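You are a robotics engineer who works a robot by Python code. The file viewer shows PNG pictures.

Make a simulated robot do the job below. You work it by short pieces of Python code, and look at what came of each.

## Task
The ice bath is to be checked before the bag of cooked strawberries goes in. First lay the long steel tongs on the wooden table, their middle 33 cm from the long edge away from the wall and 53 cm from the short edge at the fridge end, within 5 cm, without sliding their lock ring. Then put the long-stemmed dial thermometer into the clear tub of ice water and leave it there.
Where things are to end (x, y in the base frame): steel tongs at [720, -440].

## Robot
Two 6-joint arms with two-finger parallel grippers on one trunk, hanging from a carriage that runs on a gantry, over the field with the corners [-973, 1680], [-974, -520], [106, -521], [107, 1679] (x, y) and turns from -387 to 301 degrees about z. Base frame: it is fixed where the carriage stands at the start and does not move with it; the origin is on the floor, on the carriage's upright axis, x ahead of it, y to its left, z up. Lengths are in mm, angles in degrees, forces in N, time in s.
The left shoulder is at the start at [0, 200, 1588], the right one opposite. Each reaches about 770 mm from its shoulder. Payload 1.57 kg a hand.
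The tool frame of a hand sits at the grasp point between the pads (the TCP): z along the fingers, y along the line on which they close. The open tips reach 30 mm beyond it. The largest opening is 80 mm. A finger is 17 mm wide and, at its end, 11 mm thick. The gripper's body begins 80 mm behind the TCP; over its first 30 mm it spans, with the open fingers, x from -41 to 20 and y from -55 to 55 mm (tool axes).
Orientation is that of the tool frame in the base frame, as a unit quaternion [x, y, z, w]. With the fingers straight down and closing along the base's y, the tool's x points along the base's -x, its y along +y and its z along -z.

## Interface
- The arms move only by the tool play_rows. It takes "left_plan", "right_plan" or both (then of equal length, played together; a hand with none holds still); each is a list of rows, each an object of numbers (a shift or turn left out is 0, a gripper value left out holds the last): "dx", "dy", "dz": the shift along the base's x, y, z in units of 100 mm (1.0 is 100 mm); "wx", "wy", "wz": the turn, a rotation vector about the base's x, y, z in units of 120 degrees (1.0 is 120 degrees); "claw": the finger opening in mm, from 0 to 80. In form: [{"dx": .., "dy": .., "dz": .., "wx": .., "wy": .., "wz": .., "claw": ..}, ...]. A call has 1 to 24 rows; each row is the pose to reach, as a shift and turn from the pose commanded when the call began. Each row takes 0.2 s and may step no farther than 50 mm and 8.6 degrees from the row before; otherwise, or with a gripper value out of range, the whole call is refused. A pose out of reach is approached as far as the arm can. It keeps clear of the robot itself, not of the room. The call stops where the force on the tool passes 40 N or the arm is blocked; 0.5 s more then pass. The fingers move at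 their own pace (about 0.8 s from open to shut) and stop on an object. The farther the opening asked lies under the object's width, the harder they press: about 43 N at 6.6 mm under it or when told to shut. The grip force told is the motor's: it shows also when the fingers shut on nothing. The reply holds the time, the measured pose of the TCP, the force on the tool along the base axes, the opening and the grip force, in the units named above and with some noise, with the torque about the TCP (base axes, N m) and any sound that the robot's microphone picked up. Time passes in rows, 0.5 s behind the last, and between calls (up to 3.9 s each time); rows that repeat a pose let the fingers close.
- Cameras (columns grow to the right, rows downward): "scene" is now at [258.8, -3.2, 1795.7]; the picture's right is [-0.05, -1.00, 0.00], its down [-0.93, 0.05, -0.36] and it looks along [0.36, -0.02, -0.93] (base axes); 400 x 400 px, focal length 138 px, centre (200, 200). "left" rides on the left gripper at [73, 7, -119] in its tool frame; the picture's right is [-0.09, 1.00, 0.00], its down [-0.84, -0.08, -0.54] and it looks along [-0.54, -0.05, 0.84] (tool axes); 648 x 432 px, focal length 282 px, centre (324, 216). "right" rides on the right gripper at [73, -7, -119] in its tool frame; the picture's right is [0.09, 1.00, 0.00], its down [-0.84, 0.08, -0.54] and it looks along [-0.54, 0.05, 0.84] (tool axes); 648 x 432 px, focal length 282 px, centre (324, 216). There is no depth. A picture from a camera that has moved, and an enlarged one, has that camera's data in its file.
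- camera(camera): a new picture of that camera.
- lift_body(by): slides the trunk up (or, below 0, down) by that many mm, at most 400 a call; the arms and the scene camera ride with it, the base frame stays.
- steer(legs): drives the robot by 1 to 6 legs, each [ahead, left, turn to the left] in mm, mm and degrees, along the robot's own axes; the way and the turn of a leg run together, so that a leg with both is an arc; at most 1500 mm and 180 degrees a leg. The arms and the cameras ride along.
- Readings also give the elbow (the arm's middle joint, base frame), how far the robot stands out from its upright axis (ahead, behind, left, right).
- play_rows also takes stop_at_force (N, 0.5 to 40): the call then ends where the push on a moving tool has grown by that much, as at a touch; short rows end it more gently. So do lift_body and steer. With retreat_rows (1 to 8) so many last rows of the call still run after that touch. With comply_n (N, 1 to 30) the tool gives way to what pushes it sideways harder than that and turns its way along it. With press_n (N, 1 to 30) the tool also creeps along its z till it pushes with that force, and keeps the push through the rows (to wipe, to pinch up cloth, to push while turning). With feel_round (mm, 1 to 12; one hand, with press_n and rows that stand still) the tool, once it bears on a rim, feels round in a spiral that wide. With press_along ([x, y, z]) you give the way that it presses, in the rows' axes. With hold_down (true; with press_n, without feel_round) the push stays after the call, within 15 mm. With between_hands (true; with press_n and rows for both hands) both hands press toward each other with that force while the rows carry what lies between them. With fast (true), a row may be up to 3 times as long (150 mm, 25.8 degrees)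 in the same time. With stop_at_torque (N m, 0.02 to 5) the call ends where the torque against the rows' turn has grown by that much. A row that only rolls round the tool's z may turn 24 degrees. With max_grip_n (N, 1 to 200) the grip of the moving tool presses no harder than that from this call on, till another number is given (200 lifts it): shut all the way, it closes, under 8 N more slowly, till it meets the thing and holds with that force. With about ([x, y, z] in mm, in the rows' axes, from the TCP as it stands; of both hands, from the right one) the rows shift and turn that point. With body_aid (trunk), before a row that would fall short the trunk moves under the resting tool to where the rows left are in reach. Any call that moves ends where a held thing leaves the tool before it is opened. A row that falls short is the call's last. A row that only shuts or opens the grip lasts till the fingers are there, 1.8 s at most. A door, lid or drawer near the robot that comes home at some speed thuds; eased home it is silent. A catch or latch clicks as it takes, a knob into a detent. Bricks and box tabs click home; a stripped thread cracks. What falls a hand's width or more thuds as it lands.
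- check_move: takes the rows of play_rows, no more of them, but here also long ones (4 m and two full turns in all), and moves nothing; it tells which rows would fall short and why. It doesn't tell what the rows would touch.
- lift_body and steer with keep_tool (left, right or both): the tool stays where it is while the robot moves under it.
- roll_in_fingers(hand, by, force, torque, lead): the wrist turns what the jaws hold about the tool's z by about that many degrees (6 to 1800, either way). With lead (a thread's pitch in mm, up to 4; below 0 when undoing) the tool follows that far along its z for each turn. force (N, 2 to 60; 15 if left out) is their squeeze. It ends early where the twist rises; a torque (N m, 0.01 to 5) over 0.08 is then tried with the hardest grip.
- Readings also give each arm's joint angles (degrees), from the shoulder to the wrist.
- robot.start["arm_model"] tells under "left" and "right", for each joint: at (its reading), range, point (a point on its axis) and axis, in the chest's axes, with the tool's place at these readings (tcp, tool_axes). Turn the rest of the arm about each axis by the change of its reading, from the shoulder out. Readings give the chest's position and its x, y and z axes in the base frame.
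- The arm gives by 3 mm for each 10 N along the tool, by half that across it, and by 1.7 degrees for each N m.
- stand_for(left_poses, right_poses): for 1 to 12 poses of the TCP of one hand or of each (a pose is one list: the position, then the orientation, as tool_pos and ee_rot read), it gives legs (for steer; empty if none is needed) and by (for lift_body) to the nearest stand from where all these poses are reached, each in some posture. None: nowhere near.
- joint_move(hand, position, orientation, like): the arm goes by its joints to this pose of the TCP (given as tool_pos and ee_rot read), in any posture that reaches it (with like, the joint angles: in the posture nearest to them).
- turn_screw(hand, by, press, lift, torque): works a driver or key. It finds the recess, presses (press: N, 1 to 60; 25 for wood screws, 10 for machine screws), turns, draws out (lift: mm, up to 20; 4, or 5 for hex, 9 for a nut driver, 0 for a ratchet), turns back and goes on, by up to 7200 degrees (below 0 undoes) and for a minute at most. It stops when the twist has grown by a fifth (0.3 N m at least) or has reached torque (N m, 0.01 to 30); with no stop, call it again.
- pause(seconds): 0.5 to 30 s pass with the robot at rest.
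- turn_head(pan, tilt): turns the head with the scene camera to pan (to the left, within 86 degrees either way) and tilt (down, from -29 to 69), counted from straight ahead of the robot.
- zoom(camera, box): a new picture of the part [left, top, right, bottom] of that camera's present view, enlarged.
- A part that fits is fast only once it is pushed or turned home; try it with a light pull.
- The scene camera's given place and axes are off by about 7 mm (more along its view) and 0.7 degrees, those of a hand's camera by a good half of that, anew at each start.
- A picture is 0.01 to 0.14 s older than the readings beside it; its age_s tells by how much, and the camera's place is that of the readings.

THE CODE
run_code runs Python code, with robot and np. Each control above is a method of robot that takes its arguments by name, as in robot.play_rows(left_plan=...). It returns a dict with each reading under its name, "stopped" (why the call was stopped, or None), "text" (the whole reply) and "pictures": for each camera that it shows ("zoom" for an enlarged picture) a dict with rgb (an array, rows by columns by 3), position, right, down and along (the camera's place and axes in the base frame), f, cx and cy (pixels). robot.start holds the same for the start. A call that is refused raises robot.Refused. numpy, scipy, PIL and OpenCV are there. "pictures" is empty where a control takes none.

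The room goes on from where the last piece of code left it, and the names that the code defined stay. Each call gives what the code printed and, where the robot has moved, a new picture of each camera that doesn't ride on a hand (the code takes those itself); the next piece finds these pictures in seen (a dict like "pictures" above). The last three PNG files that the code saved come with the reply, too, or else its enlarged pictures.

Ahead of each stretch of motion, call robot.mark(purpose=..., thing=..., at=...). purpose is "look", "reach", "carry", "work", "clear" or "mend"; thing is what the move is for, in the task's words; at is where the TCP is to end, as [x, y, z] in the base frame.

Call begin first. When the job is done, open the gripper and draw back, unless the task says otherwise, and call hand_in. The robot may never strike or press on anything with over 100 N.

Request:
begin()

```text
The code runs in /workdir/runs/start0.
clock: 0.0
left_tool_pos: [334.2, -27.2, 1000.7]
left_ee_rot: [0.0, 1.0, -0.001, 0.0]
left_force: [-1.1, -0.1, 0.4]
left_moment: [-0.01, -0.02, 0.03]
left_opening: 79.9
left_grasp_force: 0.0
left_joint angles: [-34.2, 42.6, 0.0, 12.6, 0.0, -55.0, 34.2]
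left_elbow: [188.3, 69.9, 1390.1]
right_tool_pos: [313.8, -449.8, 999.7]
right_ee_rot: [0.0, 1.0, -0.001, 0.0]
right_force: [0.5, -0.1, 0.0]
right_moment: [-0.01, 0.01, -0.02]
right_opening: 80.2
right_grasp_force: 0.1
right_joint angles: [38.6, 42.5, 0.0, 12.5, 0.0, -55.0, -38.6]
right_elbow: [181.4, -342.7, 1385.4]
trunk travel left (down, up): [-588.0, 48.0]
robot x, y, heading: [-3.1, -1.4, 0.4]
stands out: [384.0, 94.0, 287.0, 506.0]
chest position: [-0.0, -0.2, 1589.2]
chest axes: [[1.0, 0.0, 0.0], [0.0, 1.0, 0.0], [0.0, 0.0, 1.0]]
head pan, tilt: [-3.1, 68.8]
at 0 s; pictures: scene
```

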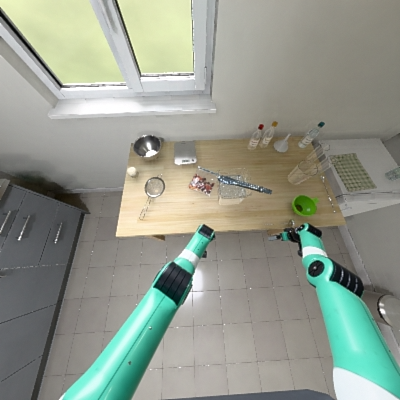

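```python
print(robot.start.keys())
print(robot.start["arm_model"])
p=robot.start['pictures']['scene']
print({k:v for k,v in p.items() if k!='rgb'})
z1=robot.zoom(camera='scene',box=[110,100,360,270])
z2=robot.zoom(camera='scene',box=[185,145,285,225])
z3=robot.zoom(camera='scene',box=[260,115,380,235])
print(z1['text'])
print({k:(v if k!='rgb' else v.shape) for k,v in z1['pictures']['zoom'].items()})
```

```text
dict_keys(['stopped', 'text', 'clock', 'left_tool_pos', 'left_ee_rot', 'left_force', 'left_moment', 'left_opening', 'left_grasp_force', 'left_joint angles', 'left_elbow', 'right_tool_pos', 'right_ee_rot', 'right_force', 'right_moment', 'right_opening', 'right_grasp_force', 'right_joint angles', 'right_elbow', 'trunk travel left (down, up)', 'robot x, y, heading', 'stands out', 'chest position', 'chest axes', 'head pan, tilt', 'pictures', 'arm_model'])
{'left': {'at': [-34.17, 42.56, 0.0, 12.59, 0.0, -55.0, 34.17], 'range': [[-107.0, 107.0], [-66.0, 124.0], [0.0, 0.0], [2.0, 147.0], [-164.0, 164.0], [-55.0, 115.0], [-172.0, 172.0]], 'point': [[0.0, 199.6, 95.2], [0.0, 199.6, 0.0], [50.9, 165.1, -66.9], [189.9, 70.7, -200.5], [225.2, 46.7, -270.9], [333.7, -26.9, -362.3], [333.9, -27.0, -432.3]], 'axis': [[0.0, 0.0, 1.0], [-0.5616, -0.8274, 0.0], [0.0, 0.0, 0.0], [-0.5616, -0.8274, 0.0], [-0.679, 0.4609, 0.5714], [-0.5616, -0.8274, 0.0], [-0.0022, 0.0015, 1.0]], 'slides': [False, False, False, False, False, False, False], 'tcp': [334.2, -27.3, -587.3], 'tool_axes': [[-1.0, 0.0, -0.0022], [0.0, 1.0, -0.0015], [0.0022, -0.0015, -1.0]]}, 'right': {'at': [38.6, 42.5, 0.0, 12.51, 0.0, -55.0, -38.6], 'range': [[-107.0, 107.0], [-66.0, 124.0], [0.0, 0.0], [2.0, 147.0], [-164.0, 164.0], [-55.0, 115.0], [-172.0, 172.0]], 'point': [[0.0, -199.6, 95.2], [0.0, -199.6, 0.0],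 [48.0, -237.9, -67.0], [179.2, -342.6, -200.7], [212.4, -369.1, -271.2], [314.8, -450.8, -362.9], [314.8, -450.8, -432.9]], 'axis': [[0.0, 0.0, -1.0], [-0.6238, -0.7816, 0.0], [0.0, 0.0, 0.0], [-0.6238, -0.7816, 0.0], [0.6403, -0.5111, -0.5734], [-0.6238, -0.7816, 0.0001], [0.0001, -0.0002, -1.0]], 'slides': [False, False, False, False, False, False, False], 'tcp': [314.8, -450.8, -587.9], 'tool_axes': [[-1.0, -0.0001, -0.0001], [-0.0001, 1.0, -0.0002], [0.0001, -0.0002, -1.0]]}}
{'position': array([ 258.8,   -3.2, 1795.7]), 'right': array([-0.0542, -0.9985,  0.    ]), 'down': array([-0.9307,  0.0506, -0.3624]), 'along': array([ 0.3618, -0.0197, -0.932 ]), 'f': 137.8, 'cx': 200.0, 'cy': 200.0, 'age_s': 0.017}
1.60 times; it has an f, cx and cy of its own
{'position': array([ 258.8,   -3.2, 1795.7]), 'right': array([-0.0542, -0.9985,  0.    ]), 'down': array([-0.9307,  0.0506, -0.3624]), 'along': array([ 0.3618, -0.0197, -0.932 ]), 'f': 220.4, 'cx': 144.0, 'cy': 224.0, 'age_s': 0.017, 'rgb': (400, 400, 3)}
at 0 s; pictures: 002_zoom.png, 003_zoom.png, 004_zoom.png
```

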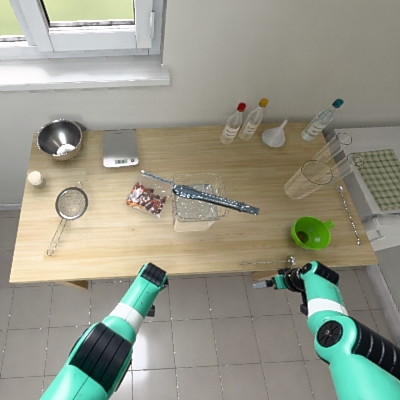

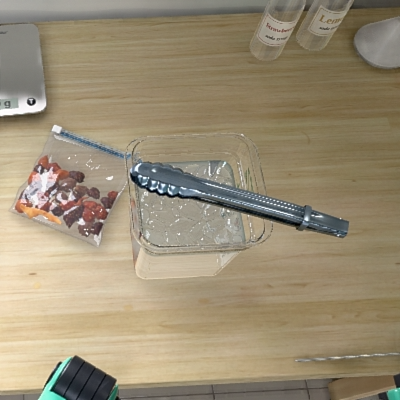

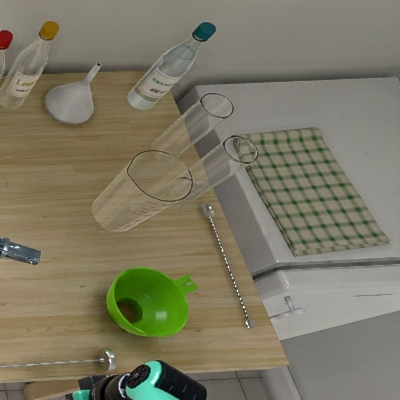

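```python
from PIL import Image
import cv2
def save(p,name,scale=1):
    im=Image.fromarray(p['rgb'])
    if scale!=1: im=im.resize((int(im.width*scale),int(im.height*scale)),Image.LANCZOS)
    im.save(name)
def cam(c): return robot.camera(camera=c)['pictures'][c]
def zoom(c,box): return robot.zoom(camera=c,box=box)['pictures']['zoom']
def ray(p,u,v):
    d=p['along']+p['right']*(u-p['cx'])/p['f']+p['down']*(v-p['cy'])/p['f']
    return np.array(p['position'],float),d/np.linalg.norm(d)
def onz(p,u,v,z):
    o,d=ray(p,u,v); return o+d*(z-o[2])/d[2]
def proj(p,X):
    d=np.array(X,float)-p['position']
    return np.array([p['cx']+p['f']*(d@p['right'])/(d@p['along']),p['cy']+p['f']*(d@p['down'])/(d@p['along'])])
def tri(obs):
    A=np.zeros((3,3));b=np.zeros(3)
    for p,u,v in obs:
        o,d=ray(p,u,v);M=np.eye(3)-np.outer(d,d);A+=M;b+=M@o
    X=np.linalg.solve(A,b)
    res=[np.linalg.norm(np.cross(X-ray(p,u,v)[0],ray(p,u,v)[1])) for p,u,v in obs]
    return X.round(1),np.round(res,1)
L0=cam('left');R0=cam('right');S0=cam('scene')
save(L0,'L0.png',1.5);save(R0,'R0.png',1.5)
zt=zoom('scene',[250,205,310,265]);save(zt,'zt.png',2)
for p in (L0,R0): print({k:v for k,v in p.items() if k!='rgb'})
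```

```text
{'position': array([ 259.6,  -20.5, 1119.4]), 'right': array([0.0911, 0.9958, 0.0015]), 'down': array([ 0.8353, -0.0772,  0.5444]), 'along': array([ 0.5423, -0.0484, -0.8388]), 'f': 282.5, 'cx': 324.0, 'cy': 216.0, 'age_s': 0.043}
{'position': array([ 241.2, -458.7, 1119.2]), 'right': array([-0.0909,  0.9958, -0.0011]), 'down': array([0.8366, 0.077 , 0.5423]), 'along': array([ 0.5402,  0.0484, -0.8401]), 'f': 282.5, 'cx': 324.0, 'cy': 216.0, 'age_s': 0.025}
at 0 s; pictures: L0.png, R0.png, zt.png
```

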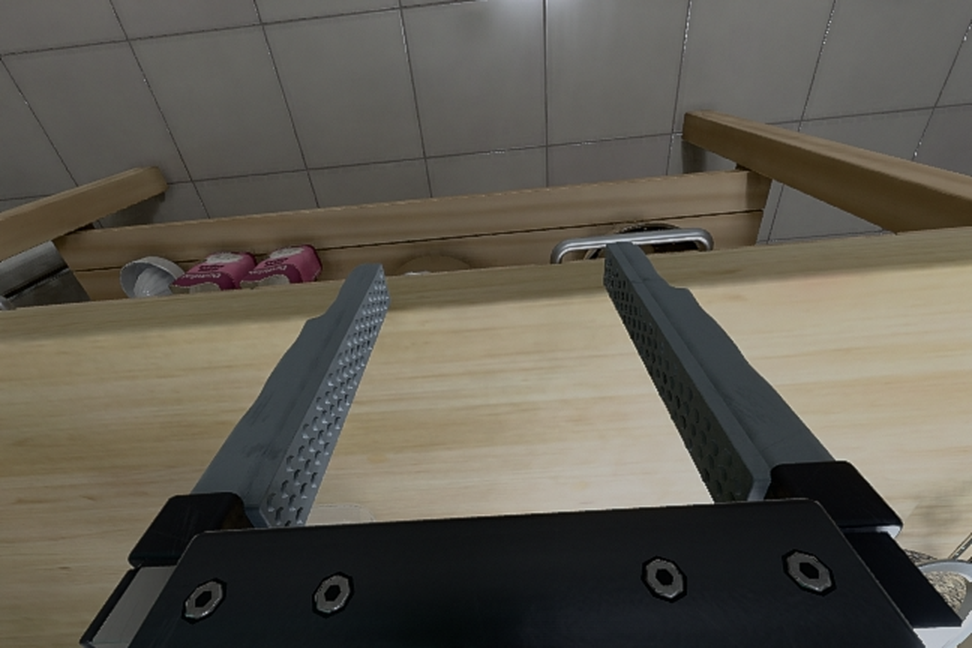

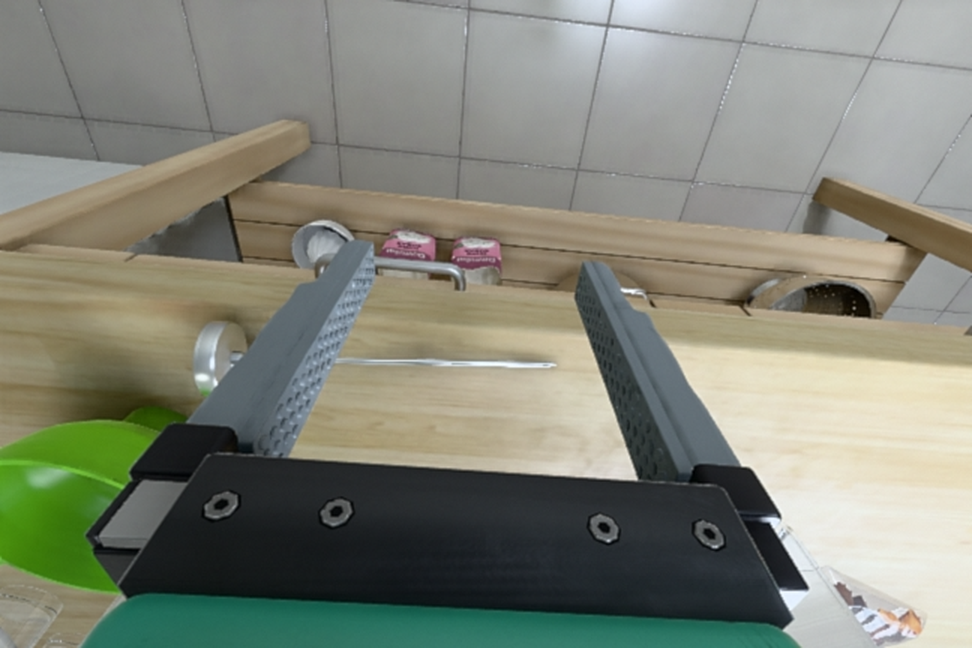

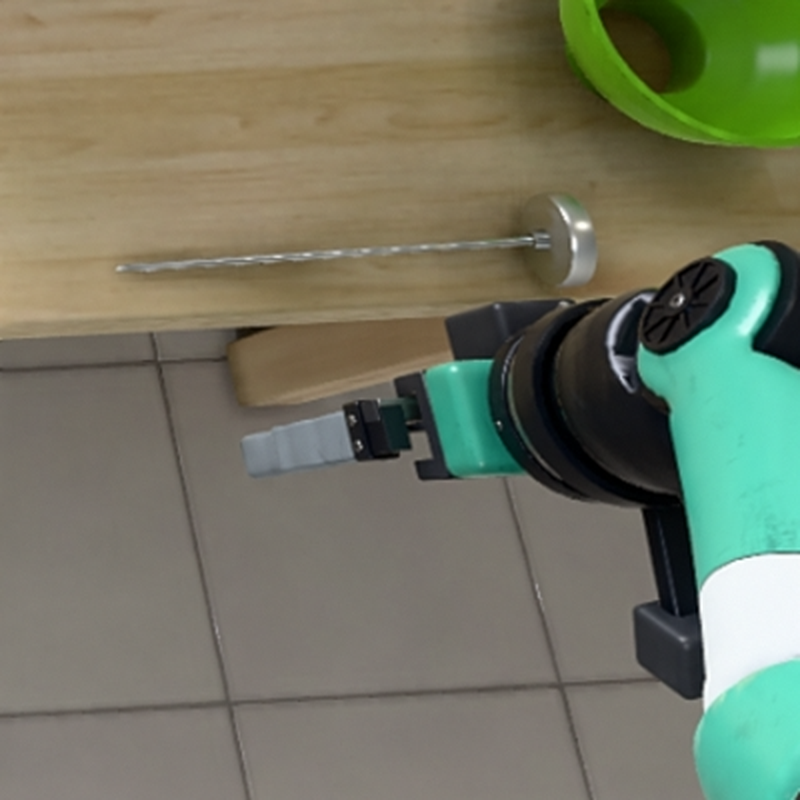

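```python
print('tip',tri([(R0,556/1.5,366/1.5),(zt,116/2,269/2)]))
print('junction',tri([(R0,232/1.5,358/1.5),(zt,548/2,240/2)]))
za=zoom('scene',[210,160,277,227]);save(za,'za.png',2.5)
zb=zoom('right',[110,190,230,290]);save(zb,'zb.png',1.5)
zc=zoom('scene',[105,120,355,250]);save(zc,'zc.png',2.5)
print(zb['rgb'].shape)
```

```text
tip (array([ 411.3, -396.1,  897.8]), array([1.1, 1.1]))
junction (array([ 409.9, -597.3,  916.6]), array([0.5, 0.5]))
(432, 648, 3)
at 0 s; pictures: za.png, zb.png, zc.png
```

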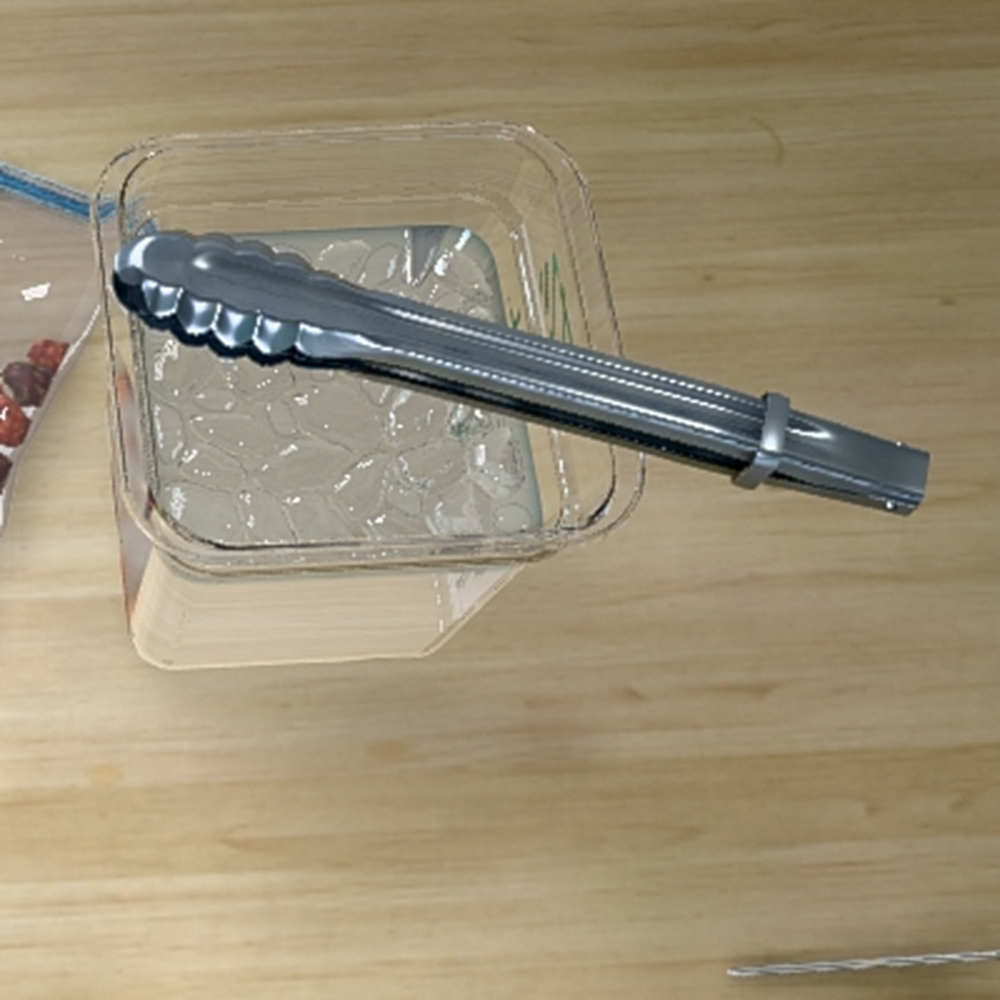

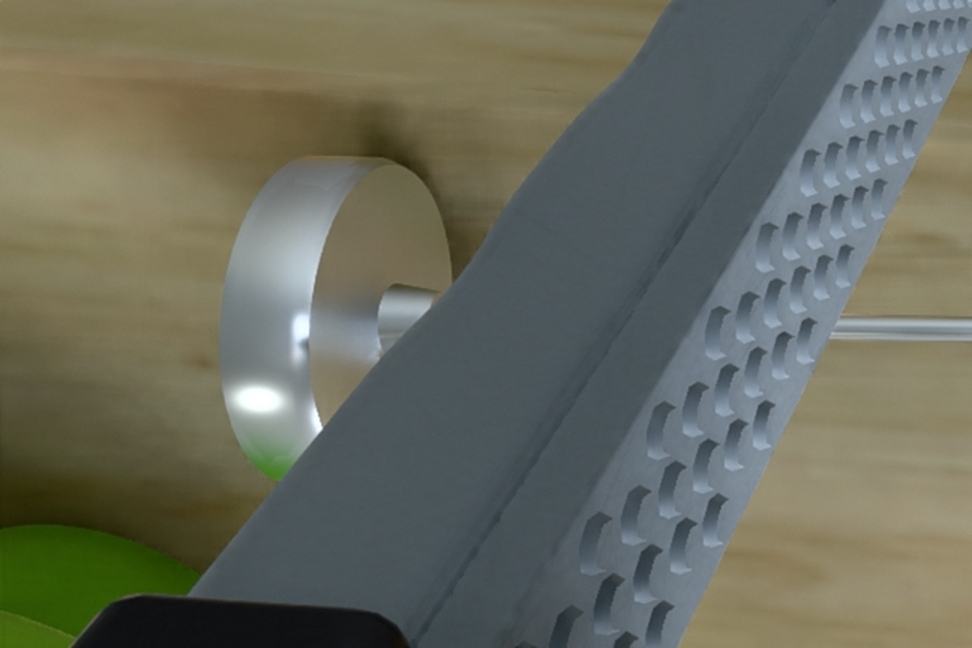

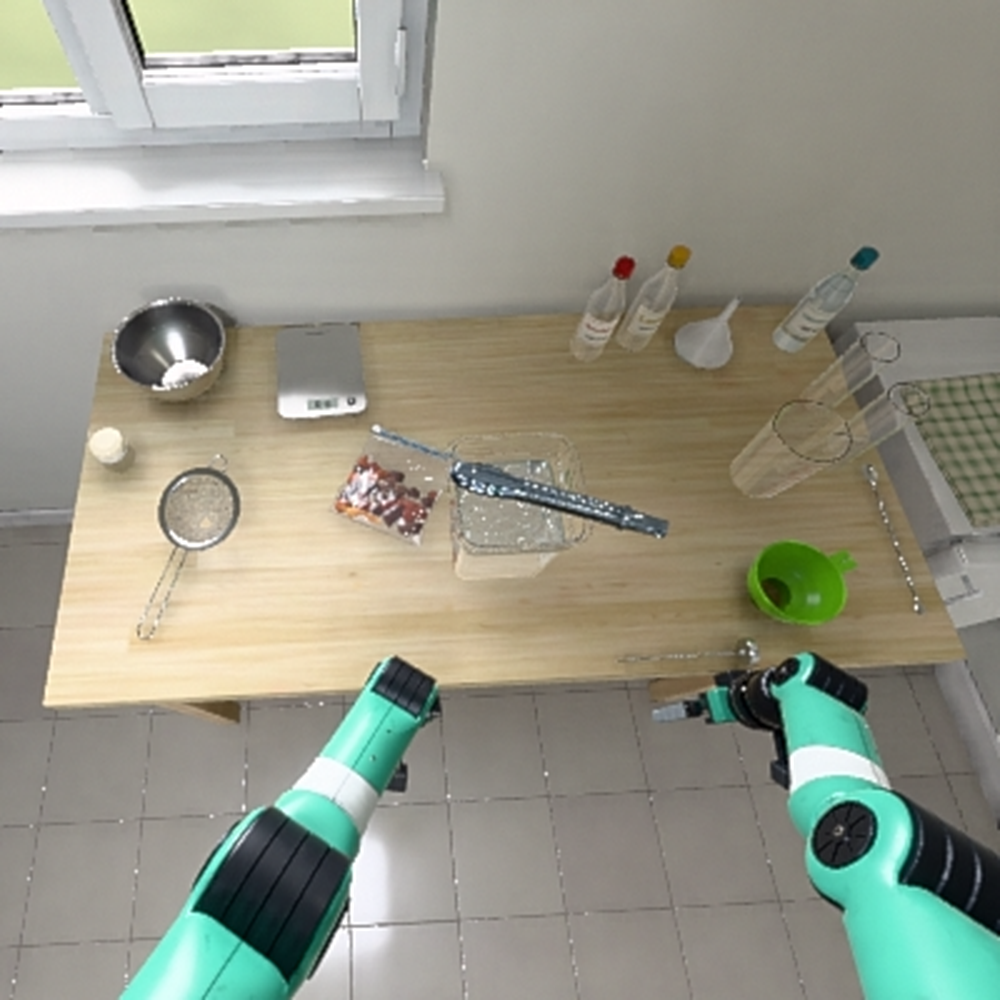

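```python
ZT=897
for n,(u,v) in dict(nl=(44,705),nr=(963,657),fl=(105,333),fr=(815,306),funnelG=(778,592),cyl=(755,475),bot=(587,350),bot2=(632,340)).items():
    print(n,onz(zc,u/2.5,v/2.5,ZT).round())
print('tub bottom')
for (u,v) in [(135,655),(165,668),(430,655)]:
    print(onz(za,u/2.5,v/2.5,ZT).round())
for z in (1040,1060,1080,1100):
    print(z)
    for n,(u,v) in dict(near=(350,565),far=(350,125),left=(100,340),right=(622,340),tip=(115,272),hinge=(922,480),ring=(770,435)).items():
        print('  ',n,onz(za,u/2.5,v/2.5,z).round())
# table edge from hand cams
for p,pts in ((L0,[(0,310),(450,272),(900,235)]),(R0,[(0,251),(520,287),(960,326)])):
    for u,v in pts: print(onz(p,u/1.5,v/1.5,ZT).round())
```

```text
nl [390. 524. 897.]
nr [ 386. -966.  897.]
fl [1146.  522.  897.]
fr [1138. -980.  897.]
funnelG [ 512. -699.  897.]
cyl [ 739. -729.  897.]
bot [1047. -472.  897.]
bot2 [1068. -570.  897.]
tub bottom
[ 572. -152.  897.]
[ 565. -165.  897.]
[ 564. -289.  897.]
1040
   near [ 555. -218. 1040.]
   far [ 759. -247. 1040.]
   left [ 661. -129. 1040.]
   right [ 649. -345. 1040.]
   tip [ 692. -138. 1040.]
   hinge [ 579. -453. 1040.]
   ring [ 602. -396. 1040.]
1060
   near [ 547. -212. 1060.]
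   far [ 746. -240. 1060.]
   left [ 650. -125. 1060.]
   right [ 639. -336. 1060.]
   tip [ 681. -134. 1060.]
   hinge [ 571. -441. 1060.]
   ring [ 593. -386. 1060.]
1080
   near [ 539. -206. 1080.]
   far [ 733. -234. 1080.]
   left [ 639. -122. 1080.]
   right [ 628. -326. 1080.]
   tip [ 669. -131. 1080.]
   hinge [ 562. -429. 1080.]
   ring [ 584. -376. 1080.]
1100
   near [ 532. -201. 1100.]
   far [ 720. -228. 1100.]
   left [ 629. -119. 1100.]
   right [ 618. -317. 1100.]
   tip [ 658. -127. 1100.]
   hinge [ 554. -418. 1100.]
   ring [ 575. -365. 1100.]
[ 366. -328.  897.]
[366. -51. 897.]
[366. 199. 897.]
[ 360. -723.  897.]
[ 356. -428.  897.]
[ 358. -151.  897.]
at 0 s; pictures: none, as the robot has not moved
```

```python
from scipy.spatial.transform import Rotation as Rot
from scipy.optimize import least_squares
AM=robot.start['arm_model']
def fk(side,q,allpts=False):
    m=AM[side];R=np.eye(3);t=np.zeros(3);pts=[]
    for i in range(7):
        a=np.array(m['axis'][i]);p=np.array(m['point'][i])
        pts.append(R@p+t)
        if np.linalg.norm(a)<.5: continue
        Ri=Rot.from_rotvec(a/np.linalg.norm(a)*np.radians(q[i]-m['at'][i])).as_matrix()
        t=R@(p-Ri@p)+t;R=R@Ri
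    P=R@np.array(m['tcp'])+t;T=R@np.array(m['tool_axes']).T
    return (P,T,pts) if allpts else (P,T)
def ik(side,P,T,stand,q0=None):
    x,y,z,th=stand;Rz=Rot.from_euler('z',th,degrees=True).as_matrix()
    Pl=Rz.T@(np.array(P)-[x,y,z]);Tl=Rz.T@T
    idx=[0,1,3,4,5,6];rg=np.array(AM[side]['range'])[idx]
    def full(v):
        q=np.zeros(7);q[idx]=v;return q
    def f(v):
        p,t=fk(side,full(v));return np.r_[p-Pl,300*Rot.from_matrix(t@Tl.T).as_rotvec()]
    v0=np.array(q0 if q0 is not None else AM[side]['at'])[idx]
    v0=np.clip(v0,rg[:,0]+.1,rg[:,1]-.1)
    s=least_squares(f,v0,bounds=(rg[:,0],rg[:,1]))
    return full(s.x).round(1),round(float(np.linalg.norm(s.fun)),1)
DOWN=Rot.from_quat([0,1,0,0])
def ori(yaw,tilt=0):  # yaw about base z, tilt about tool y (positive: fingers point toward tool +x, the camera side)
    return Rot.from_euler('z',yaw,degrees=True)*DOWN*Rot.from_euler('y',tilt,degrees=True)
def pose(P,R): return list(map(float,P))+list(map(float,R.as_quat()))
A=([608,-274,1112],ori(70));B=([720,-440,930],ori(50))
C=([410,-610,935],ori(90,-25));D=([636,-310,1120],ori(90,40))
for n,ps in dict(A=[A],B=[B],C=[C],D=[D],AB=[A,B],CD=[C,D],all=[A,B,C,D]).items():
    r=robot.stand_for(right_poses=[pose(*p) for p in ps]);print(n,r['text'])
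print(ori(90,-25).as_matrix().round(2))
```

```text
A legs: None
by: None
B legs: None
by: None
C legs: [[102.6, -374.9, 0.0]]
by: -200.0
D legs: [[102.7, 0.1, 0.0], [0.0, 0.0, 60.0]]
by: -100.0
AB legs: None
by: None
CD legs: None
by: None
all legs: None
by: None
[[-0.   -1.    0.  ]
 [-0.91  0.    0.42]
 [-0.42  0.   -0.91]]
at 0 s; pictures: scene
```

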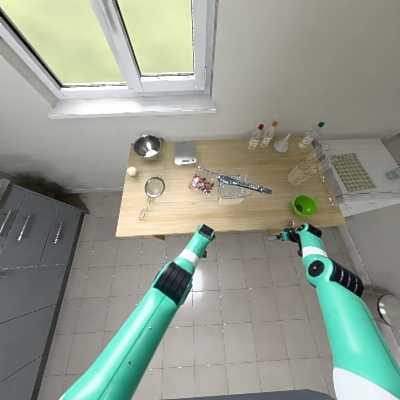

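```python
def best_ik(side,P,R,stand):
    out=[]
    for j5 in (0,120,-120):
        for j7 in (-90,90):
            q0=[0,40,0,30,j5,-40 if j5==0 else 60,j7]
            q,e=ik(side,P,R.as_matrix(),stand,q0);out.append((e,q))
    out.sort(key=lambda a:a[0]);return out[0]
# map of fingers-down reach: radius from shoulder vs drop
for drop in range(400,780,30):
    s=''
    for r in range(150,560,25):
        q,e=ik('right',[r,-199.6,1588-drop],DOWN.as_matrix(),(0,0,1588,0),[0,30,0,20,0,-50,0])
        s+='%5.0f'%e
    print(drop,s)
print('   ',''.join('%5d'%r for r in range(150,560,25)))
```

```text
400   281  268  255  241  226  211  196  180  165  149  134  118  104   92   82   76   75
430   257  244  231  217  202  188  172  157  141  126  110   96   82   70   62   60   64
460   233  220  207  193  179  164  149  134  118  102   87   72   59   49   45   48   59
490   210  197  184  170  156  141  126  111   95   79   63   48   36   29   33   46   62
520   188  175  162  148  134  119  104   89   73   56   40   24   13   20   36   53   71
550    95  154  142  128  114  100   84   69   53   37   20    4   13   30   47   65   83
580    78   84   88   91   94   80   66   51   36   20    4   10   27   44   61   79   97
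610    60   64   67   68   67   60   48   32   19    4   12   28   44   61   78   95  112
640    39   42   44   43   39   32   22   10    1   15   30   46   62   78   95  112  129
670    17   19   18   16   11    4    0    8   22   36   51   66   81   97  114  130  147
700     0    0    0    0    0    6   18   31   44   58   72   87  102  117  133  149  166
730     0    0    1   10   20   31   42   55   67   80   94  108  123  138  153  169  185
760    13   20   28   37   46   57   68   79   91  104  117  131  145  159  174  190  206
      150  175  200  225  250  275  300  325  350  375  400  425  450  475  500  525  550
at 0 s; pictures: none, as the robot has not moved
```

```python
def Rz(a): return Rot.from_euler('z',a,degrees=True).as_matrix()
def Ry(a): return Rot.from_euler('y',a,degrees=True).as_matrix()
L1,L2,L3=304.8,237.5,225.0
def aik(P,T,stand,sign=-1):
    x,y,z,th=stand;M=Rz(th)
    Pl=M.T@(np.array(P,float)-[x,y,z])-[0,-199.6,0];Tl=M.T@T
    W=Pl-L3*Tl[:,2];az=np.degrees(np.arctan2(W[1],W[0]));r=np.hypot(W[0],W[1]);d=np.hypot(r,W[2])
    c=np.clip((d*d-L1*L1-L2*L2)/(2*L1*L2),-1,1);b=np.arccos(c)
    p1=np.arctan2(r,-W[2])-np.arctan2(L2*np.sin(b),L1+L2*np.cos(b))
    j2=np.degrees(p1)-6.3;j4=np.degrees(b)+14.4
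    F=Rz(az)@Ry(-(j2+j4))@DOWN.as_matrix()
    a,bb,cc=Rot.from_matrix(F.T@Tl).as_euler('ZYZ',degrees=True)
    if sign<0: a,bb,cc=(a+360)%360-180,-bb,(cc+360)%360-180
    return np.array([-az,j2,0,j4,a,bb,cc]).round(1),round(d)
q=[20,30,0,50,25,-35,70];P,T=fk('right',q);print(aik(P,T,(0,0,0,0)))
def ok(q,d,m=3): return d<538 and abs(q[0])<107-m and -55+m<q[5]<-12 and abs(q[4])<160 and abs(q[6])<168 and q[3]<144
def hrange(ps,x,y,th):
    hs=[h for h in range(1250,1637,5) if all(ok(*aik(P,R.as_matrix(),(x,y,h,th))) for P,R in ps)]
    return (hs[0],hs[-1]) if hs else None
for th in (30,45,60,75):
  for y0 in (-510,-440):
    print(th,y0)
    for nm,f in (('below35',lambda a:ori(a,35)),('top50',lambda a:ori(a+180,-50))):
        print('   ',nm,'A',hrange([([608,-274,1112],f(70)),([608,-284,1145],f(70))],100,y0,th),'B',hrange([([720,-440,927],f(45)),([720,-440,960],f(45))],100,y0,th))
    print('    C',[(t,b,hrange([([410,-610,935],Rot.from_euler('y',-b,degrees=True)*ori(-90,-t).inv().inv())],100,y0,th)) for t in (0,20) for b in (0,10)])
print(ori(70,35).as_matrix().round(2));print(ori(250,-50).as_matrix().round(2));print((Rot.from_euler('y',-10,degrees=True)*ori(-90,-20)).as_matrix().round(2))
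```

```text
(array([  20. ,   30. ,    0. ,   50.1, -155.1,  -35.1, -109.9]), 517)
30 -510
    below35 A None B None
    top50 A None B None
    C [(0, 0, None), (0, 10, None), (20, 0, None), (20, 10, None)]
30 -440
    below35 A None B None
    top50 A None B None
    C [(0, 0, None), (0, 10, None), (20, 0, None), (20, 10, (1630, 1635))]
45 -510
    below35 A None B None
    top50 A None B None
    C [(0, 0, None), (0, 10, None), (20, 0, None), (20, 10, None)]
45 -440
    below35 A None B None
    top50 A None B None
    C [(0, 0, None), (0, 10, None), (20, 0, None), (20, 10, (1625, 1635))]
60 -510
    below35 A None B None
    top50 A None B None
    C [(0, 0, None), (0, 10, None), (20, 0, None), (20, 10, None)]
60 -440
    below35 A None B None
    top50 A None B None
    C [(0, 0, None), (0, 10, None), (20, 0, (1635, 1635)), (20, 10, (1595, 1635))]
75 -510
    below35 A None B None
    top50 A None B None
    C [(0, 0, None), (0, 10, None), (20, 0, None), (20, 10, (1615, 1635))]
75 -440
    below35 A None B None
    top50 A None B None
    C [(0, 0, None), (0, 10, None), (20, 0, (1605, 1635)), (20, 10, (1590, 1635))]
[[-0.28 -0.94 -0.2 ]
 [-0.77  0.34 -0.54]
 [ 0.57  0.   -0.82]]
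[[ 0.22  0.94 -0.26]
 [ 0.6  -0.34 -0.72]
 [-0.77  0.   -0.64]]
[[ 0.06  0.98  0.16]
 [ 0.94  0.   -0.34]
 [-0.34  0.17 -0.93]]
at 0 s; pictures: none, as the robot has not moved
```

```python
_aik=aik
def aik(P,T,stand,sign=-1):
    q,d=_aik(P,T,stand,-sign);q[5]*=-1;return q,d
print(aik(P,T,(0,0,0,0)))
for th in (30,45,60,75):
  for y0 in (-510,-440):
    print(th,y0)
    for nm,f in (('below35',lambda a:ori(a,-35)),('top50',lambda a:ori(a+180,50))):
        print('   ',nm,'A',hrange([([608,-274,1112],f(70))],100,y0,th),'B',hrange([([720,-440,927],f(45))],100,y0,th))
    print('    C',[(t,b,hrange([([410,-610,935],Rot.from_euler('y',-b,degrees=True)*ori(-90,t))],100,y0,th)) for t in (0,20) for b in (0,10)])
```

```text
(array([ 20. ,  30. ,   0. ,  50.1,  24.9, -35.1,  70.1]), 517)
30 -510
    below35 A (1560, 1565) B (1380, 1395)
    top50 A (1525, 1580) B (1335, 1410)
    C [(0, 0, (1635, 1635)), (0, 10, (1605, 1635)), (20, 0, (1630, 1635)), (20, 10, (1600, 1635))]
30 -440
    below35 A (1610, 1625) B (1410, 1420)
    top50 A (1575, 1620) B (1365, 1425)
    C [(0, 0, (1635, 1635)), (0, 10, (1605, 1635)), (20, 0, (1635, 1635)), (20, 10, (1630, 1635))]
45 -510
    below35 A (1610, 1635) B (1425, 1460)
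    top50 A (1560, 1635) B (1370, 1460)
    C [(0, 0, None), (0, 10, (1600, 1635)), (20, 0, None), (20, 10, (1620, 1635))]
45 -440
    below35 A None B (1450, 1480)
    top50 A (1605, 1635) B (1405, 1470)
    C [(0, 0, None), (0, 10, (1600, 1635)), (20, 0, None), (20, 10, None)]
60 -510
    below35 A None B (1460, 1505)
    top50 A (1585, 1635) B (1400, 1495)
    C [(0, 0, (1635, 1635)), (0, 10, (1590, 1635)), (20, 0, None), (20, 10, None)]
60 -440
    below35 A None B (1480, 1510)
    top50 A (1635, 1635) B (1440, 1495)
    C [(0, 0, None), (0, 10, (1605, 1635)), (20, 0, None), (20, 10, None)]
75 -510
    below35 A None B (1480, 1525)
    top50 A (1615, 1635) B (1430, 1510)
    C [(0, 0, (1635, 1635)), (0, 10, None), (20, 0, None), (20, 10, None)]
75 -440
    below35 A None B (1500, 1525)
    top50 A None B (1480, 1505)
    C [(0, 0, None), (0, 10, None), (20, 0, None), (20, 10, None)]
at 0 s; pictures: none, as the robot has not moved
```

```python
ST=(100,-505,1588,35)
for P,R in (([608,-274,1112],ori(250,50)),([590,-325,1170],ori(250,60)),([585,-340,1225],ori(250,65)),([585,-340,1225],ori(250,55)),([608,-274,1140],ori(250,50)),([680,-380,1140],ori(240,50)),([720,-440,1100],ori(225,50))):
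    print(P,aik(P,R.as_matrix(),ST))
for h in (1380,1400,1420): print(aik([720,-440,927],ori(225,50).as_matrix(),(100,-505,h,35)))
cur=dict(robot.start)
def upd(r):
    cur.update({k:v for k,v in r.items() if k!='pictures'});return r
def state(side): return np.array(cur[side+'_tool_pos'],float),Rot.from_quat(cur[side+'_ee_rot'])
def rows_of(poses,P0,R0,claws=None):
    out=[]
    for i,(P,R) in enumerate(poses):
        d=(np.array(P)-P0)/100;w=np.degrees((R*R0.inv()).as_rotvec())/120
        row=dict(dx=d[0],dy=d[1],dz=d[2],wx=w[0],wy=w[1],wz=w[2])
        if claws is not None and claws[i] is not None: row['claw']=claws[i]
        out.append({k:float(v) for k,v in row.items()})
    return out
def steps(poses,P0,R0):
    ps=[(P0,R0)]+list(poses)
    return max(np.linalg.norm(np.array(a[0])-b[0]) for a,b in zip(ps,ps[1:])),max(np.degrees((a[1]*b[1].inv()).magnitude()) for a,b in zip(ps,ps[1:]))
def ease(n,k=3):
    v=np.array([min(1,(i+1)/(k+.0),(n-i)/(k+.0)) for i in range(n)]);return np.cumsum(v)/v.sum()
def jpath(side,q0,q1,stand,n,k=3):
    x,y,z,th=stand;out=[]
    for s in ease(n,k):
        P,T=fk(side,np.array(q0)+(np.array(q1)-q0)*s);out.append((Rz(th)@P+[x,y,z],Rot.from_matrix(Rz(th)@T)))
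    return out
```

```text
[608, -274, 1112] (array([  0.2,  31.9,   0. ,  43.5,  43.6, -39.8, 119.4]), 525)
[590, -325, 1170] (array([  7.6,  15.2,   0. ,  77.7,  47.8, -52.2, 121.3]), 463)
[585, -340, 1225] (array([ 10.5,  11.7,   0. ,  91.8,  49.2, -58.7, 125.7]), 425)
[585, -340, 1225] (array([  8.2,  15.3,   0. ,  94.8,  37. , -68.7, 136.4]), 416)
[608, -274, 1140] (array([  0.2,  29. ,   0. ,  55.7,  37.1, -47. , 128.3]), 508)
[680, -380, 1140] (array([ 14.8,  28.1,   0. ,  57.3,  39.6, -50.4, 124. ]), 505)
[720, -440, 1100] (array([ 19.5,  30.4,   0. ,  43. ,  41.5, -34.7, 124. ]), 526)
(array([ 19.5,  26.9,   0. ,  58.3,  32.8, -44. , 135.2]), 504)
(array([ 19.5,  28.5,   0. ,  50.4,  36.9, -38.9, 129.8]), 516)
(array([ 19.5,  31.3,   0. ,  40. ,  43.6, -33.1, 121.4]), 529)
at 0 s; pictures: none, as the robot has not moved
```

```python
for P,R in (([602,-292,1195],ori(250,60)),([602,-292,1185],ori(250,60)),([600,-300,1190],ori(250,65))):
    print(P,aik(P,R.as_matrix(),ST))
qpre,_=aik([602,-292,1185],ori(250,60).as_matrix(),ST)
S00=(0,0,1588,0)
pr=jpath('right',cur['right_joint angles'],qpre,S00,24,2)
ql=np.array(cur['left_joint angles']);ql1=np.array([25,20,0,38,0,-50,ql[6]])
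pl=jpath('left',ql,ql1,S00,24,2)
print(steps(pr,*state('right')),steps(pl,*state('left')))
for a,b in list(zip(pr,pl))[::3]+[(pr[-1],pl[-1])]: print(a[0].round(),a[1].as_matrix()[:,2].round(2),b[0].round())
print('left after drive',Rz(35)@pl[-1][0]+[100,-505,0])
rr=rows_of(pr,*state('right'),claws=[55]*24);rl=rows_of(pl,*state('left'))
print(robot.check_move(left_plan=rl,right_plan=rr)['text'])
```

```text
[602, -292, 1195] (array([  3.9,  20.5,   0. ,  75.6,  43.7, -51.9, 127.5]), 468)
[602, -292, 1185] (array([  3.9,  20.6,   0. ,  73. ,  45.2, -50.1, 125.2]), 474)
[600, -300, 1190] (array([  5.7,  18.1,   0. ,  73.9,  53. , -47.8, 118.3]), 472)
(np.float64(22.439869186495695), np.float64(7.326579310086627)) (np.float64(18.510570735218593), np.float64(2.5961545533377204))
[ 323. -447. 1001.] [ 0.02  0.   -1.  ] [339. -20. 999.]
[ 374. -419. 1008.] [ 0.15  0.02 -0.99] [360.  30. 989.]
[ 420. -385. 1022.] [ 0.28  0.05 -0.96] [374.  82. 979.]
[ 460. -344. 1040.] [ 0.4   0.1  -0.91] [379. 134. 970.]
[ 493. -298. 1065.] [ 0.5   0.17 -0.85] [377. 186. 962.]
[ 517. -247. 1094.] [ 0.59  0.25 -0.76] [368. 236. 955.]
[ 532. -194. 1127.] [ 0.66  0.34 -0.67] [351. 283. 948.]
[ 536. -140. 1165.] [ 0.7   0.45 -0.56] [329. 327. 942.]
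[ 533. -113. 1185.] [ 0.71  0.5  -0.5 ] [315. 347. 939.]
left after drive [159.54932037 -40.12136134 939.02598161]
every row is in reach
at 0 s; pictures: scene
```

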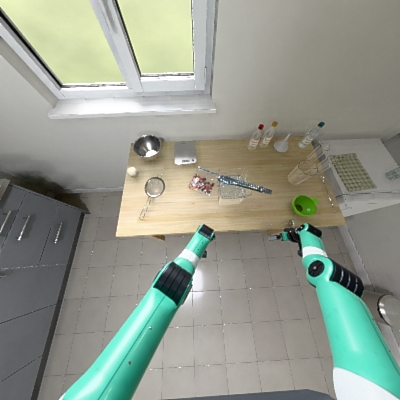

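```python
def hand_pts(op=80):
    pts=[]
    for z in np.linspace(-80,30,12):
        th=11+(30-z)*0.08
        for x in (-8.5,8.5):
            for s in (-1,1):
                pts+= [[x,s*op/2,z],[x,s*(op/2+th),z]]
    for z in (-80,-95,-110):
        for x in (-41,-10,20):
            for y in (-55,-27,0,27,55): pts.append([x,y,z])
    for z in np.linspace(-260,-120,8):
        for a in np.linspace(0,2*np.pi,12,endpoint=False): pts.append([50*np.cos(a),50*np.sin(a),z])
    for x in (60,100):
        for y in (-30,15):
            for z in (-108,-155): pts.append([x,y,z])
    return np.array(pts)
def d_box(X,lo,hi): return np.linalg.norm(np.maximum(0,np.maximum(np.array(lo)-X,X-np.array(hi))),axis=1).min()
def d_cyl(X,c,r,zt): return np.hypot(np.maximum(0,np.hypot(X[:,0]-c[0],X[:,1]-c[1])-r),np.maximum(0,X[:,2]-zt)).min()
def d_seg(X,a,b,r):
    a=np.array(a,float);b=np.array(b,float);t=np.clip((X-a)@(b-a)/((b-a)@(b-a)),0,1);return (np.linalg.norm(X-a-t[:,None]*(b-a),axis=1)-r).min()
def jpath(side,q0,q1,stand,n,k=3,lead=None):
    x,y,z,th=stand;out=[];lead=np.zeros(7) if lead is None else np.array(lead)
    for s in ease(n,k):
        P,T=fk(side,np.array(q0)+(np.array(q1)-q0)*(s+lead*s*(1-s)));out.append((Rz(th)@P+[x,y,z],Rot.from_matrix(Rz(th)@T)))
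    return out
pr=jpath('right',cur['right_joint angles'],qpre,S00,24,2,lead=[-.7,.8,0,.8,0,0,0])
ql1=ql.copy();ql1[0]=22;ql1[5]=-53;ql1[3]=16;ql1[1]=40
pl=jpath('left',ql,ql1,S00,24,2)
print(steps(pr,*state('right')),steps(pl,*state('left')))
for (P,R),b in list(zip(pr,pl))[1::2]:
    X=P+R.apply(hand_pts(70))
    print(P.round(),round(d_box(X,[535,-330,0],[740,-120,1100])),round(d_seg(X,[660,-128,1110],[550,-415,1110],20)),round(d_cyl(X,[515,-700],80,1000)),b[0].round())
print('left after drive',Rz(35)@pl[-1][0]+[100,-505,0])
rr=rows_of(pr,*state('right'),claws=[60]*24);rl=rows_of(pl,*state('left'))
print(robot.check_move(left_plan=rl,right_plan=rr)['text'])
t=np.radians(35);V=np.array([[np.sin(t)/t,-(1-np.cos(t))/t],[(1-np.cos(t))/t,np.sin(t)/t]]);leg=np.linalg.solve(V,[98,-505]);print(leg)
```

```text
(np.float64(27.966782007212796), np.float64(8.406889058404916)) (np.float64(17.409259900416316), np.float64(2.446508569562045))
[ 341. -452. 1005.] 168 147 184 [ 349.   -6. 1000.]
[ 374. -449. 1016.] 145 112 172 [ 365.   24. 1000.]
[ 406. -439. 1030.] 117 88 171 [379.  56. 999.]
[ 434. -423. 1047.] 84 68 181 [390.  89. 998.]
[ 461. -401. 1066.] 52 37 204 [399. 122. 998.]
[ 484. -372. 1086.] 25 13 240 [404. 156. 997.]
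[ 503. -338. 1106.] 6 -3 284 [407. 191. 997.]
[ 519. -298. 1125.] 19 6 321 [406. 226. 996.]
[ 530. -254. 1143.] 8 21 350 [403. 260. 995.]
[ 536. -206. 1160.] 20 36 381 [397. 294. 995.]
[ 537. -154. 1175.] 45 53 417 [387. 328. 994.]
[ 533. -113. 1185.] 63 70 447 [379. 353. 994.]
left after drive [2.07929883e+02 9.42319674e-01 9.93554702e+02]
every row is in reach
[ -59.31003894 -519.13019281]
at 0 s; pictures: scene
```

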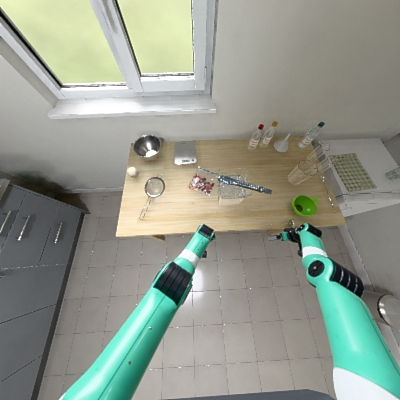

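```python
def jpath(side,q0,q1,stand,n,k=3,bump=None):
    x,y,z,th=stand;out=[];bump=np.zeros(7) if bump is None else np.array(bump)
    for s in ease(n,k):
        P,T=fk(side,np.array(q0)+(np.array(q1)-q0)*s+bump*4*s*(1-s));out.append((Rz(th)@P+[x,y,z],Rot.from_matrix(Rz(th)@T)))
    return out
qpre,_=aik([590,-325,1195],ori(250,68).as_matrix(),ST);print(qpre)
pr=jpath('right',cur['right_joint angles'],qpre,S00,24,2,bump=[0,-12,0,12,0,0,0])
print(steps(pr,*state('right')))
def clr(P,R,op=70):
    X=P+R.apply(hand_pts(op))
    return round(d_box(X,[535,-330,0],[740,-120,1100])),round(d_seg(X,[660,-128,1110],[550,-415,1110],20)),round(d_cyl(X,[515,-700],80,1000)),round(d_box(X,[385,-980,0],[1150,530,900])),round(d_cyl(X,[739,-729],70,1300))
for (P,R) in pr[1::2]: print(P.round(),clr(P,R))
print('drive')
for s in np.linspace(.1,1,10):
    t=np.radians(35)*s;V=np.array([[np.sin(t)/t,-(1-np.cos(t))/t],[(1-np.cos(t))/t,np.sin(t)/t]]);xy=V@leg*s
    P=Rz(35*s)@pr[-1][0]+[*xy,0];R=Rot.from_matrix(Rz(35*s))*pr[-1][1]
    print(P.round(),clr(P,R),(Rz(35*s)@pl[-1][0]+[*xy,0]).round())
rr=rows_of(pr,*state('right'),claws=[60]*24);rl=rows_of(pl,*state('left'))
print(robot.check_move(left_plan=rl,right_plan=rr)['text'])
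```

```text
[  9.1  13.1   0.   79.8  57.7 -49.8 114.5]
(np.float64(23.98891987117909), np.float64(7.450757211909159))
[ 330. -431.  990.] (169, 160, 195, 71, 380)
[ 350. -403.  983.] (146, 145, 209, 58, 394)
[ 368. -375.  983.] (127, 133, 229, 53, 411)
[ 386. -347.  990.] (101, 124, 253, 50, 423)
[ 403. -319. 1003.] (79, 119, 279, 55, 425)
[ 419. -291. 1021.] (61, 118, 308, 70, 429)
[ 435. -263. 1043.] (44, 106, 329, 91, 435)
[ 451. -236. 1069.] (30, 89, 345, 118, 443)
[ 466. -208. 1099.] (17, 78, 363, 152, 453)
[ 481. -181. 1131.] (24, 75, 384, 192, 467)
[ 494. -154. 1167.] (52, 82, 408, 238, 484)
[ 504. -133. 1195.] (76, 93, 429, 276, 499)
drive
[ 507. -154. 1195.] (76, 84, 406, 276, 472) [352. 323. 994.]
[ 511. -175. 1195.] (76, 76, 384, 276, 444) [327. 292. 994.]
[ 517. -196. 1195.] (76, 67, 363, 276, 412) [305. 259. 994.]
[ 523. -216. 1195.] (76, 59, 339, 276, 379) [284. 225. 994.]
[ 531. -235. 1195.] (76, 52, 317, 276, 346) [265. 190. 994.]
[ 540. -255. 1195.] (76, 48, 297, 276, 312) [249. 154. 994.]
[ 550. -273. 1195.] (76, 46, 281, 276, 278) [235. 117. 994.]
[ 562. -291. 1195.] (76, 46, 267, 276, 244) [223.  79. 994.]
[ 574. -308. 1195.] (76, 49, 256, 276, 210) [213.  40. 994.]
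[ 587. -325. 1195.] (76, 53, 246, 276, 176) [206.   1. 994.]
every row is in reach
at 0 s; pictures: scene
```

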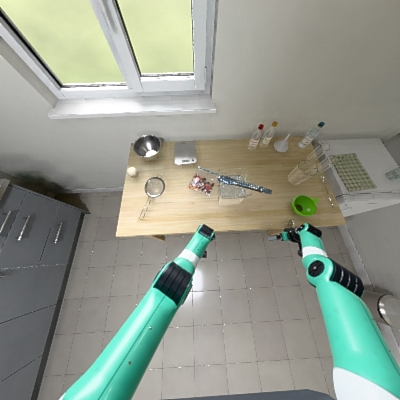

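```python
pr=jpath('right',cur['right_joint angles'],qpre,S00,24,2,bump=[2,-16,0,22,0,0,0])
print(steps(pr,*state('right')));m=np.array([clr(*p) for p in pr]).min(0);print(m)
rr=rows_of(pr,*state('right'),claws=[60]*24);rl=rows_of(pl,*state('left'))
c=robot.check_move(left_plan=rl,right_plan=rr)['text'];print(c)
assert m.min()>=22 and 'every row' in c
robot.mark(purpose='reach',thing='steel tongs',at=[590,-325,1195])
r=upd(robot.play_rows(left_plan=rl,right_plan=rr));print(r['text'])
R1=cam('right');save(R1,'R1.png',1.5)
```

```text
(np.float64(22.160650426064514), np.float64(7.880451021456714))
[ 29  75 189  62 374]
every row is in reach
clock: 5.4
left_tool_pos: [377.1, 351.8, 994.0]
left_ee_rot: [-0.47, 0.882, -0.002, 0.026]
left_force: [0.1, 0.6, -0.6]
left_moment: [-0.01, 0.03, 0.03]
left_opening: 79.9
left_grasp_force: 0.0
left_joint angles: [22.0, 42.5, 0.0, 10.2, -0.1, -49.8, 34.1]
left_elbow: [210.1, 284.7, 1388.3]
right_tool_pos: [505.2, -133.8, 1195.7]
right_ee_rot: [0.791, 0.249, 0.533, -0.169]
right_force: [-0.3, -1.2, -0.2]
right_moment: [0.03, -0.02, -0.02]
right_opening: 60.1
right_grasp_force: 0.1
right_joint angles: [9.3, 13.3, 0.0, 79.6, 57.8, -50.0, 114.4]
right_elbow: [101.3, -218.2, 1303.7]
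left joints allow a turn about the tool's z of: [200.0, -130.0]
right joints allow a turn about the tool's z of: [50.0, -280.0]
trunk travel left (down, up): [-588.0, 48.0]
robot x, y, heading: [-3.1, -1.4, 0.4]
stands out: [554.0, 94.0, 395.0, 313.0]
chest position: [-0.0, -0.2, 1589.1]
chest axes: [[1.0, 0.0, 0.0], [0.0, 1.0, 0.0], [0.0, 0.0, 1.0]]
head pan, tilt: [-3.1, 68.8]
at 5 s; pictures: scene, R1.png
```

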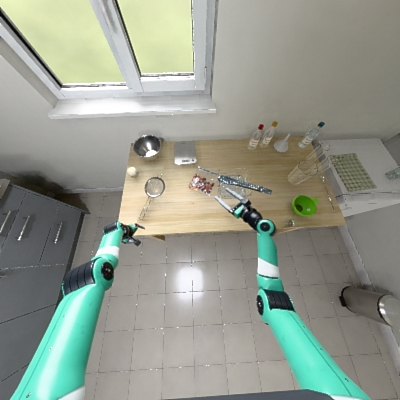

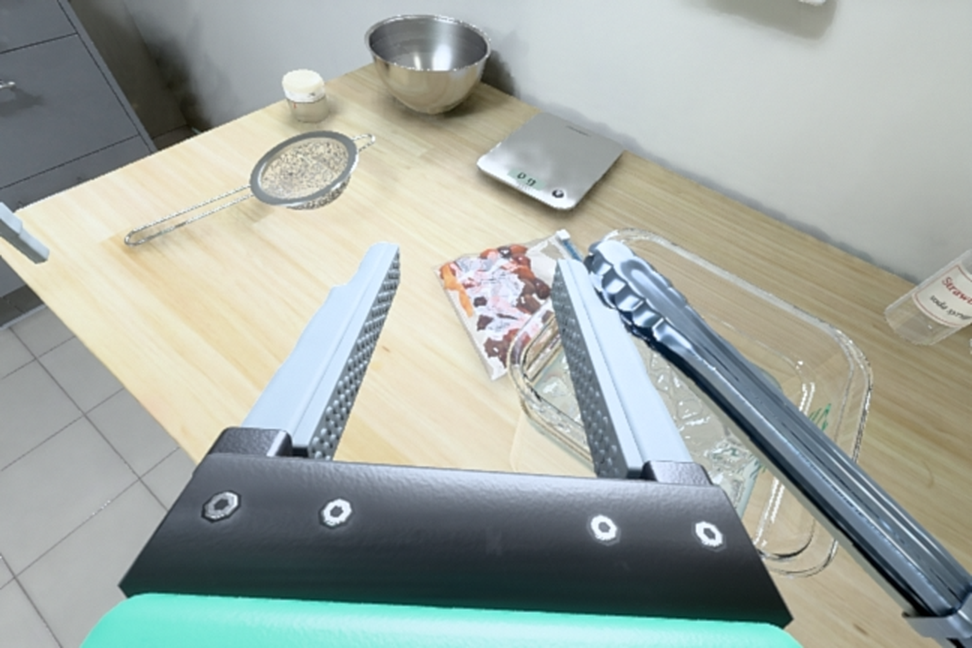

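```python
z1=zoom('right',[320,130,500,250]);save(z1,'z1.png',1.5)
z2=zoom('right',[468,312,648,432]);save(z2,'z2.png',1.5)
zt2=zoom('scene',[255,185,325,255]);save(zt2,'zt2.png',2.5)
print('tip',tri([(R1,594/1.5,246/1.5),(za,114/2.5,268/2.5)]))
print('ring',tri([(R1,960/1.5,622/1.5),(za,771/2.5,448/2.5)]))
```

```text
tip (array([ 652.5, -123.9, 1110.1]), array([1.8, 1.8]))
ring (array([ 583.1, -378.5, 1072.1]), array([0.9, 0.9]))
at 5 s; pictures: z1.png, z2.png, zt2.png
```

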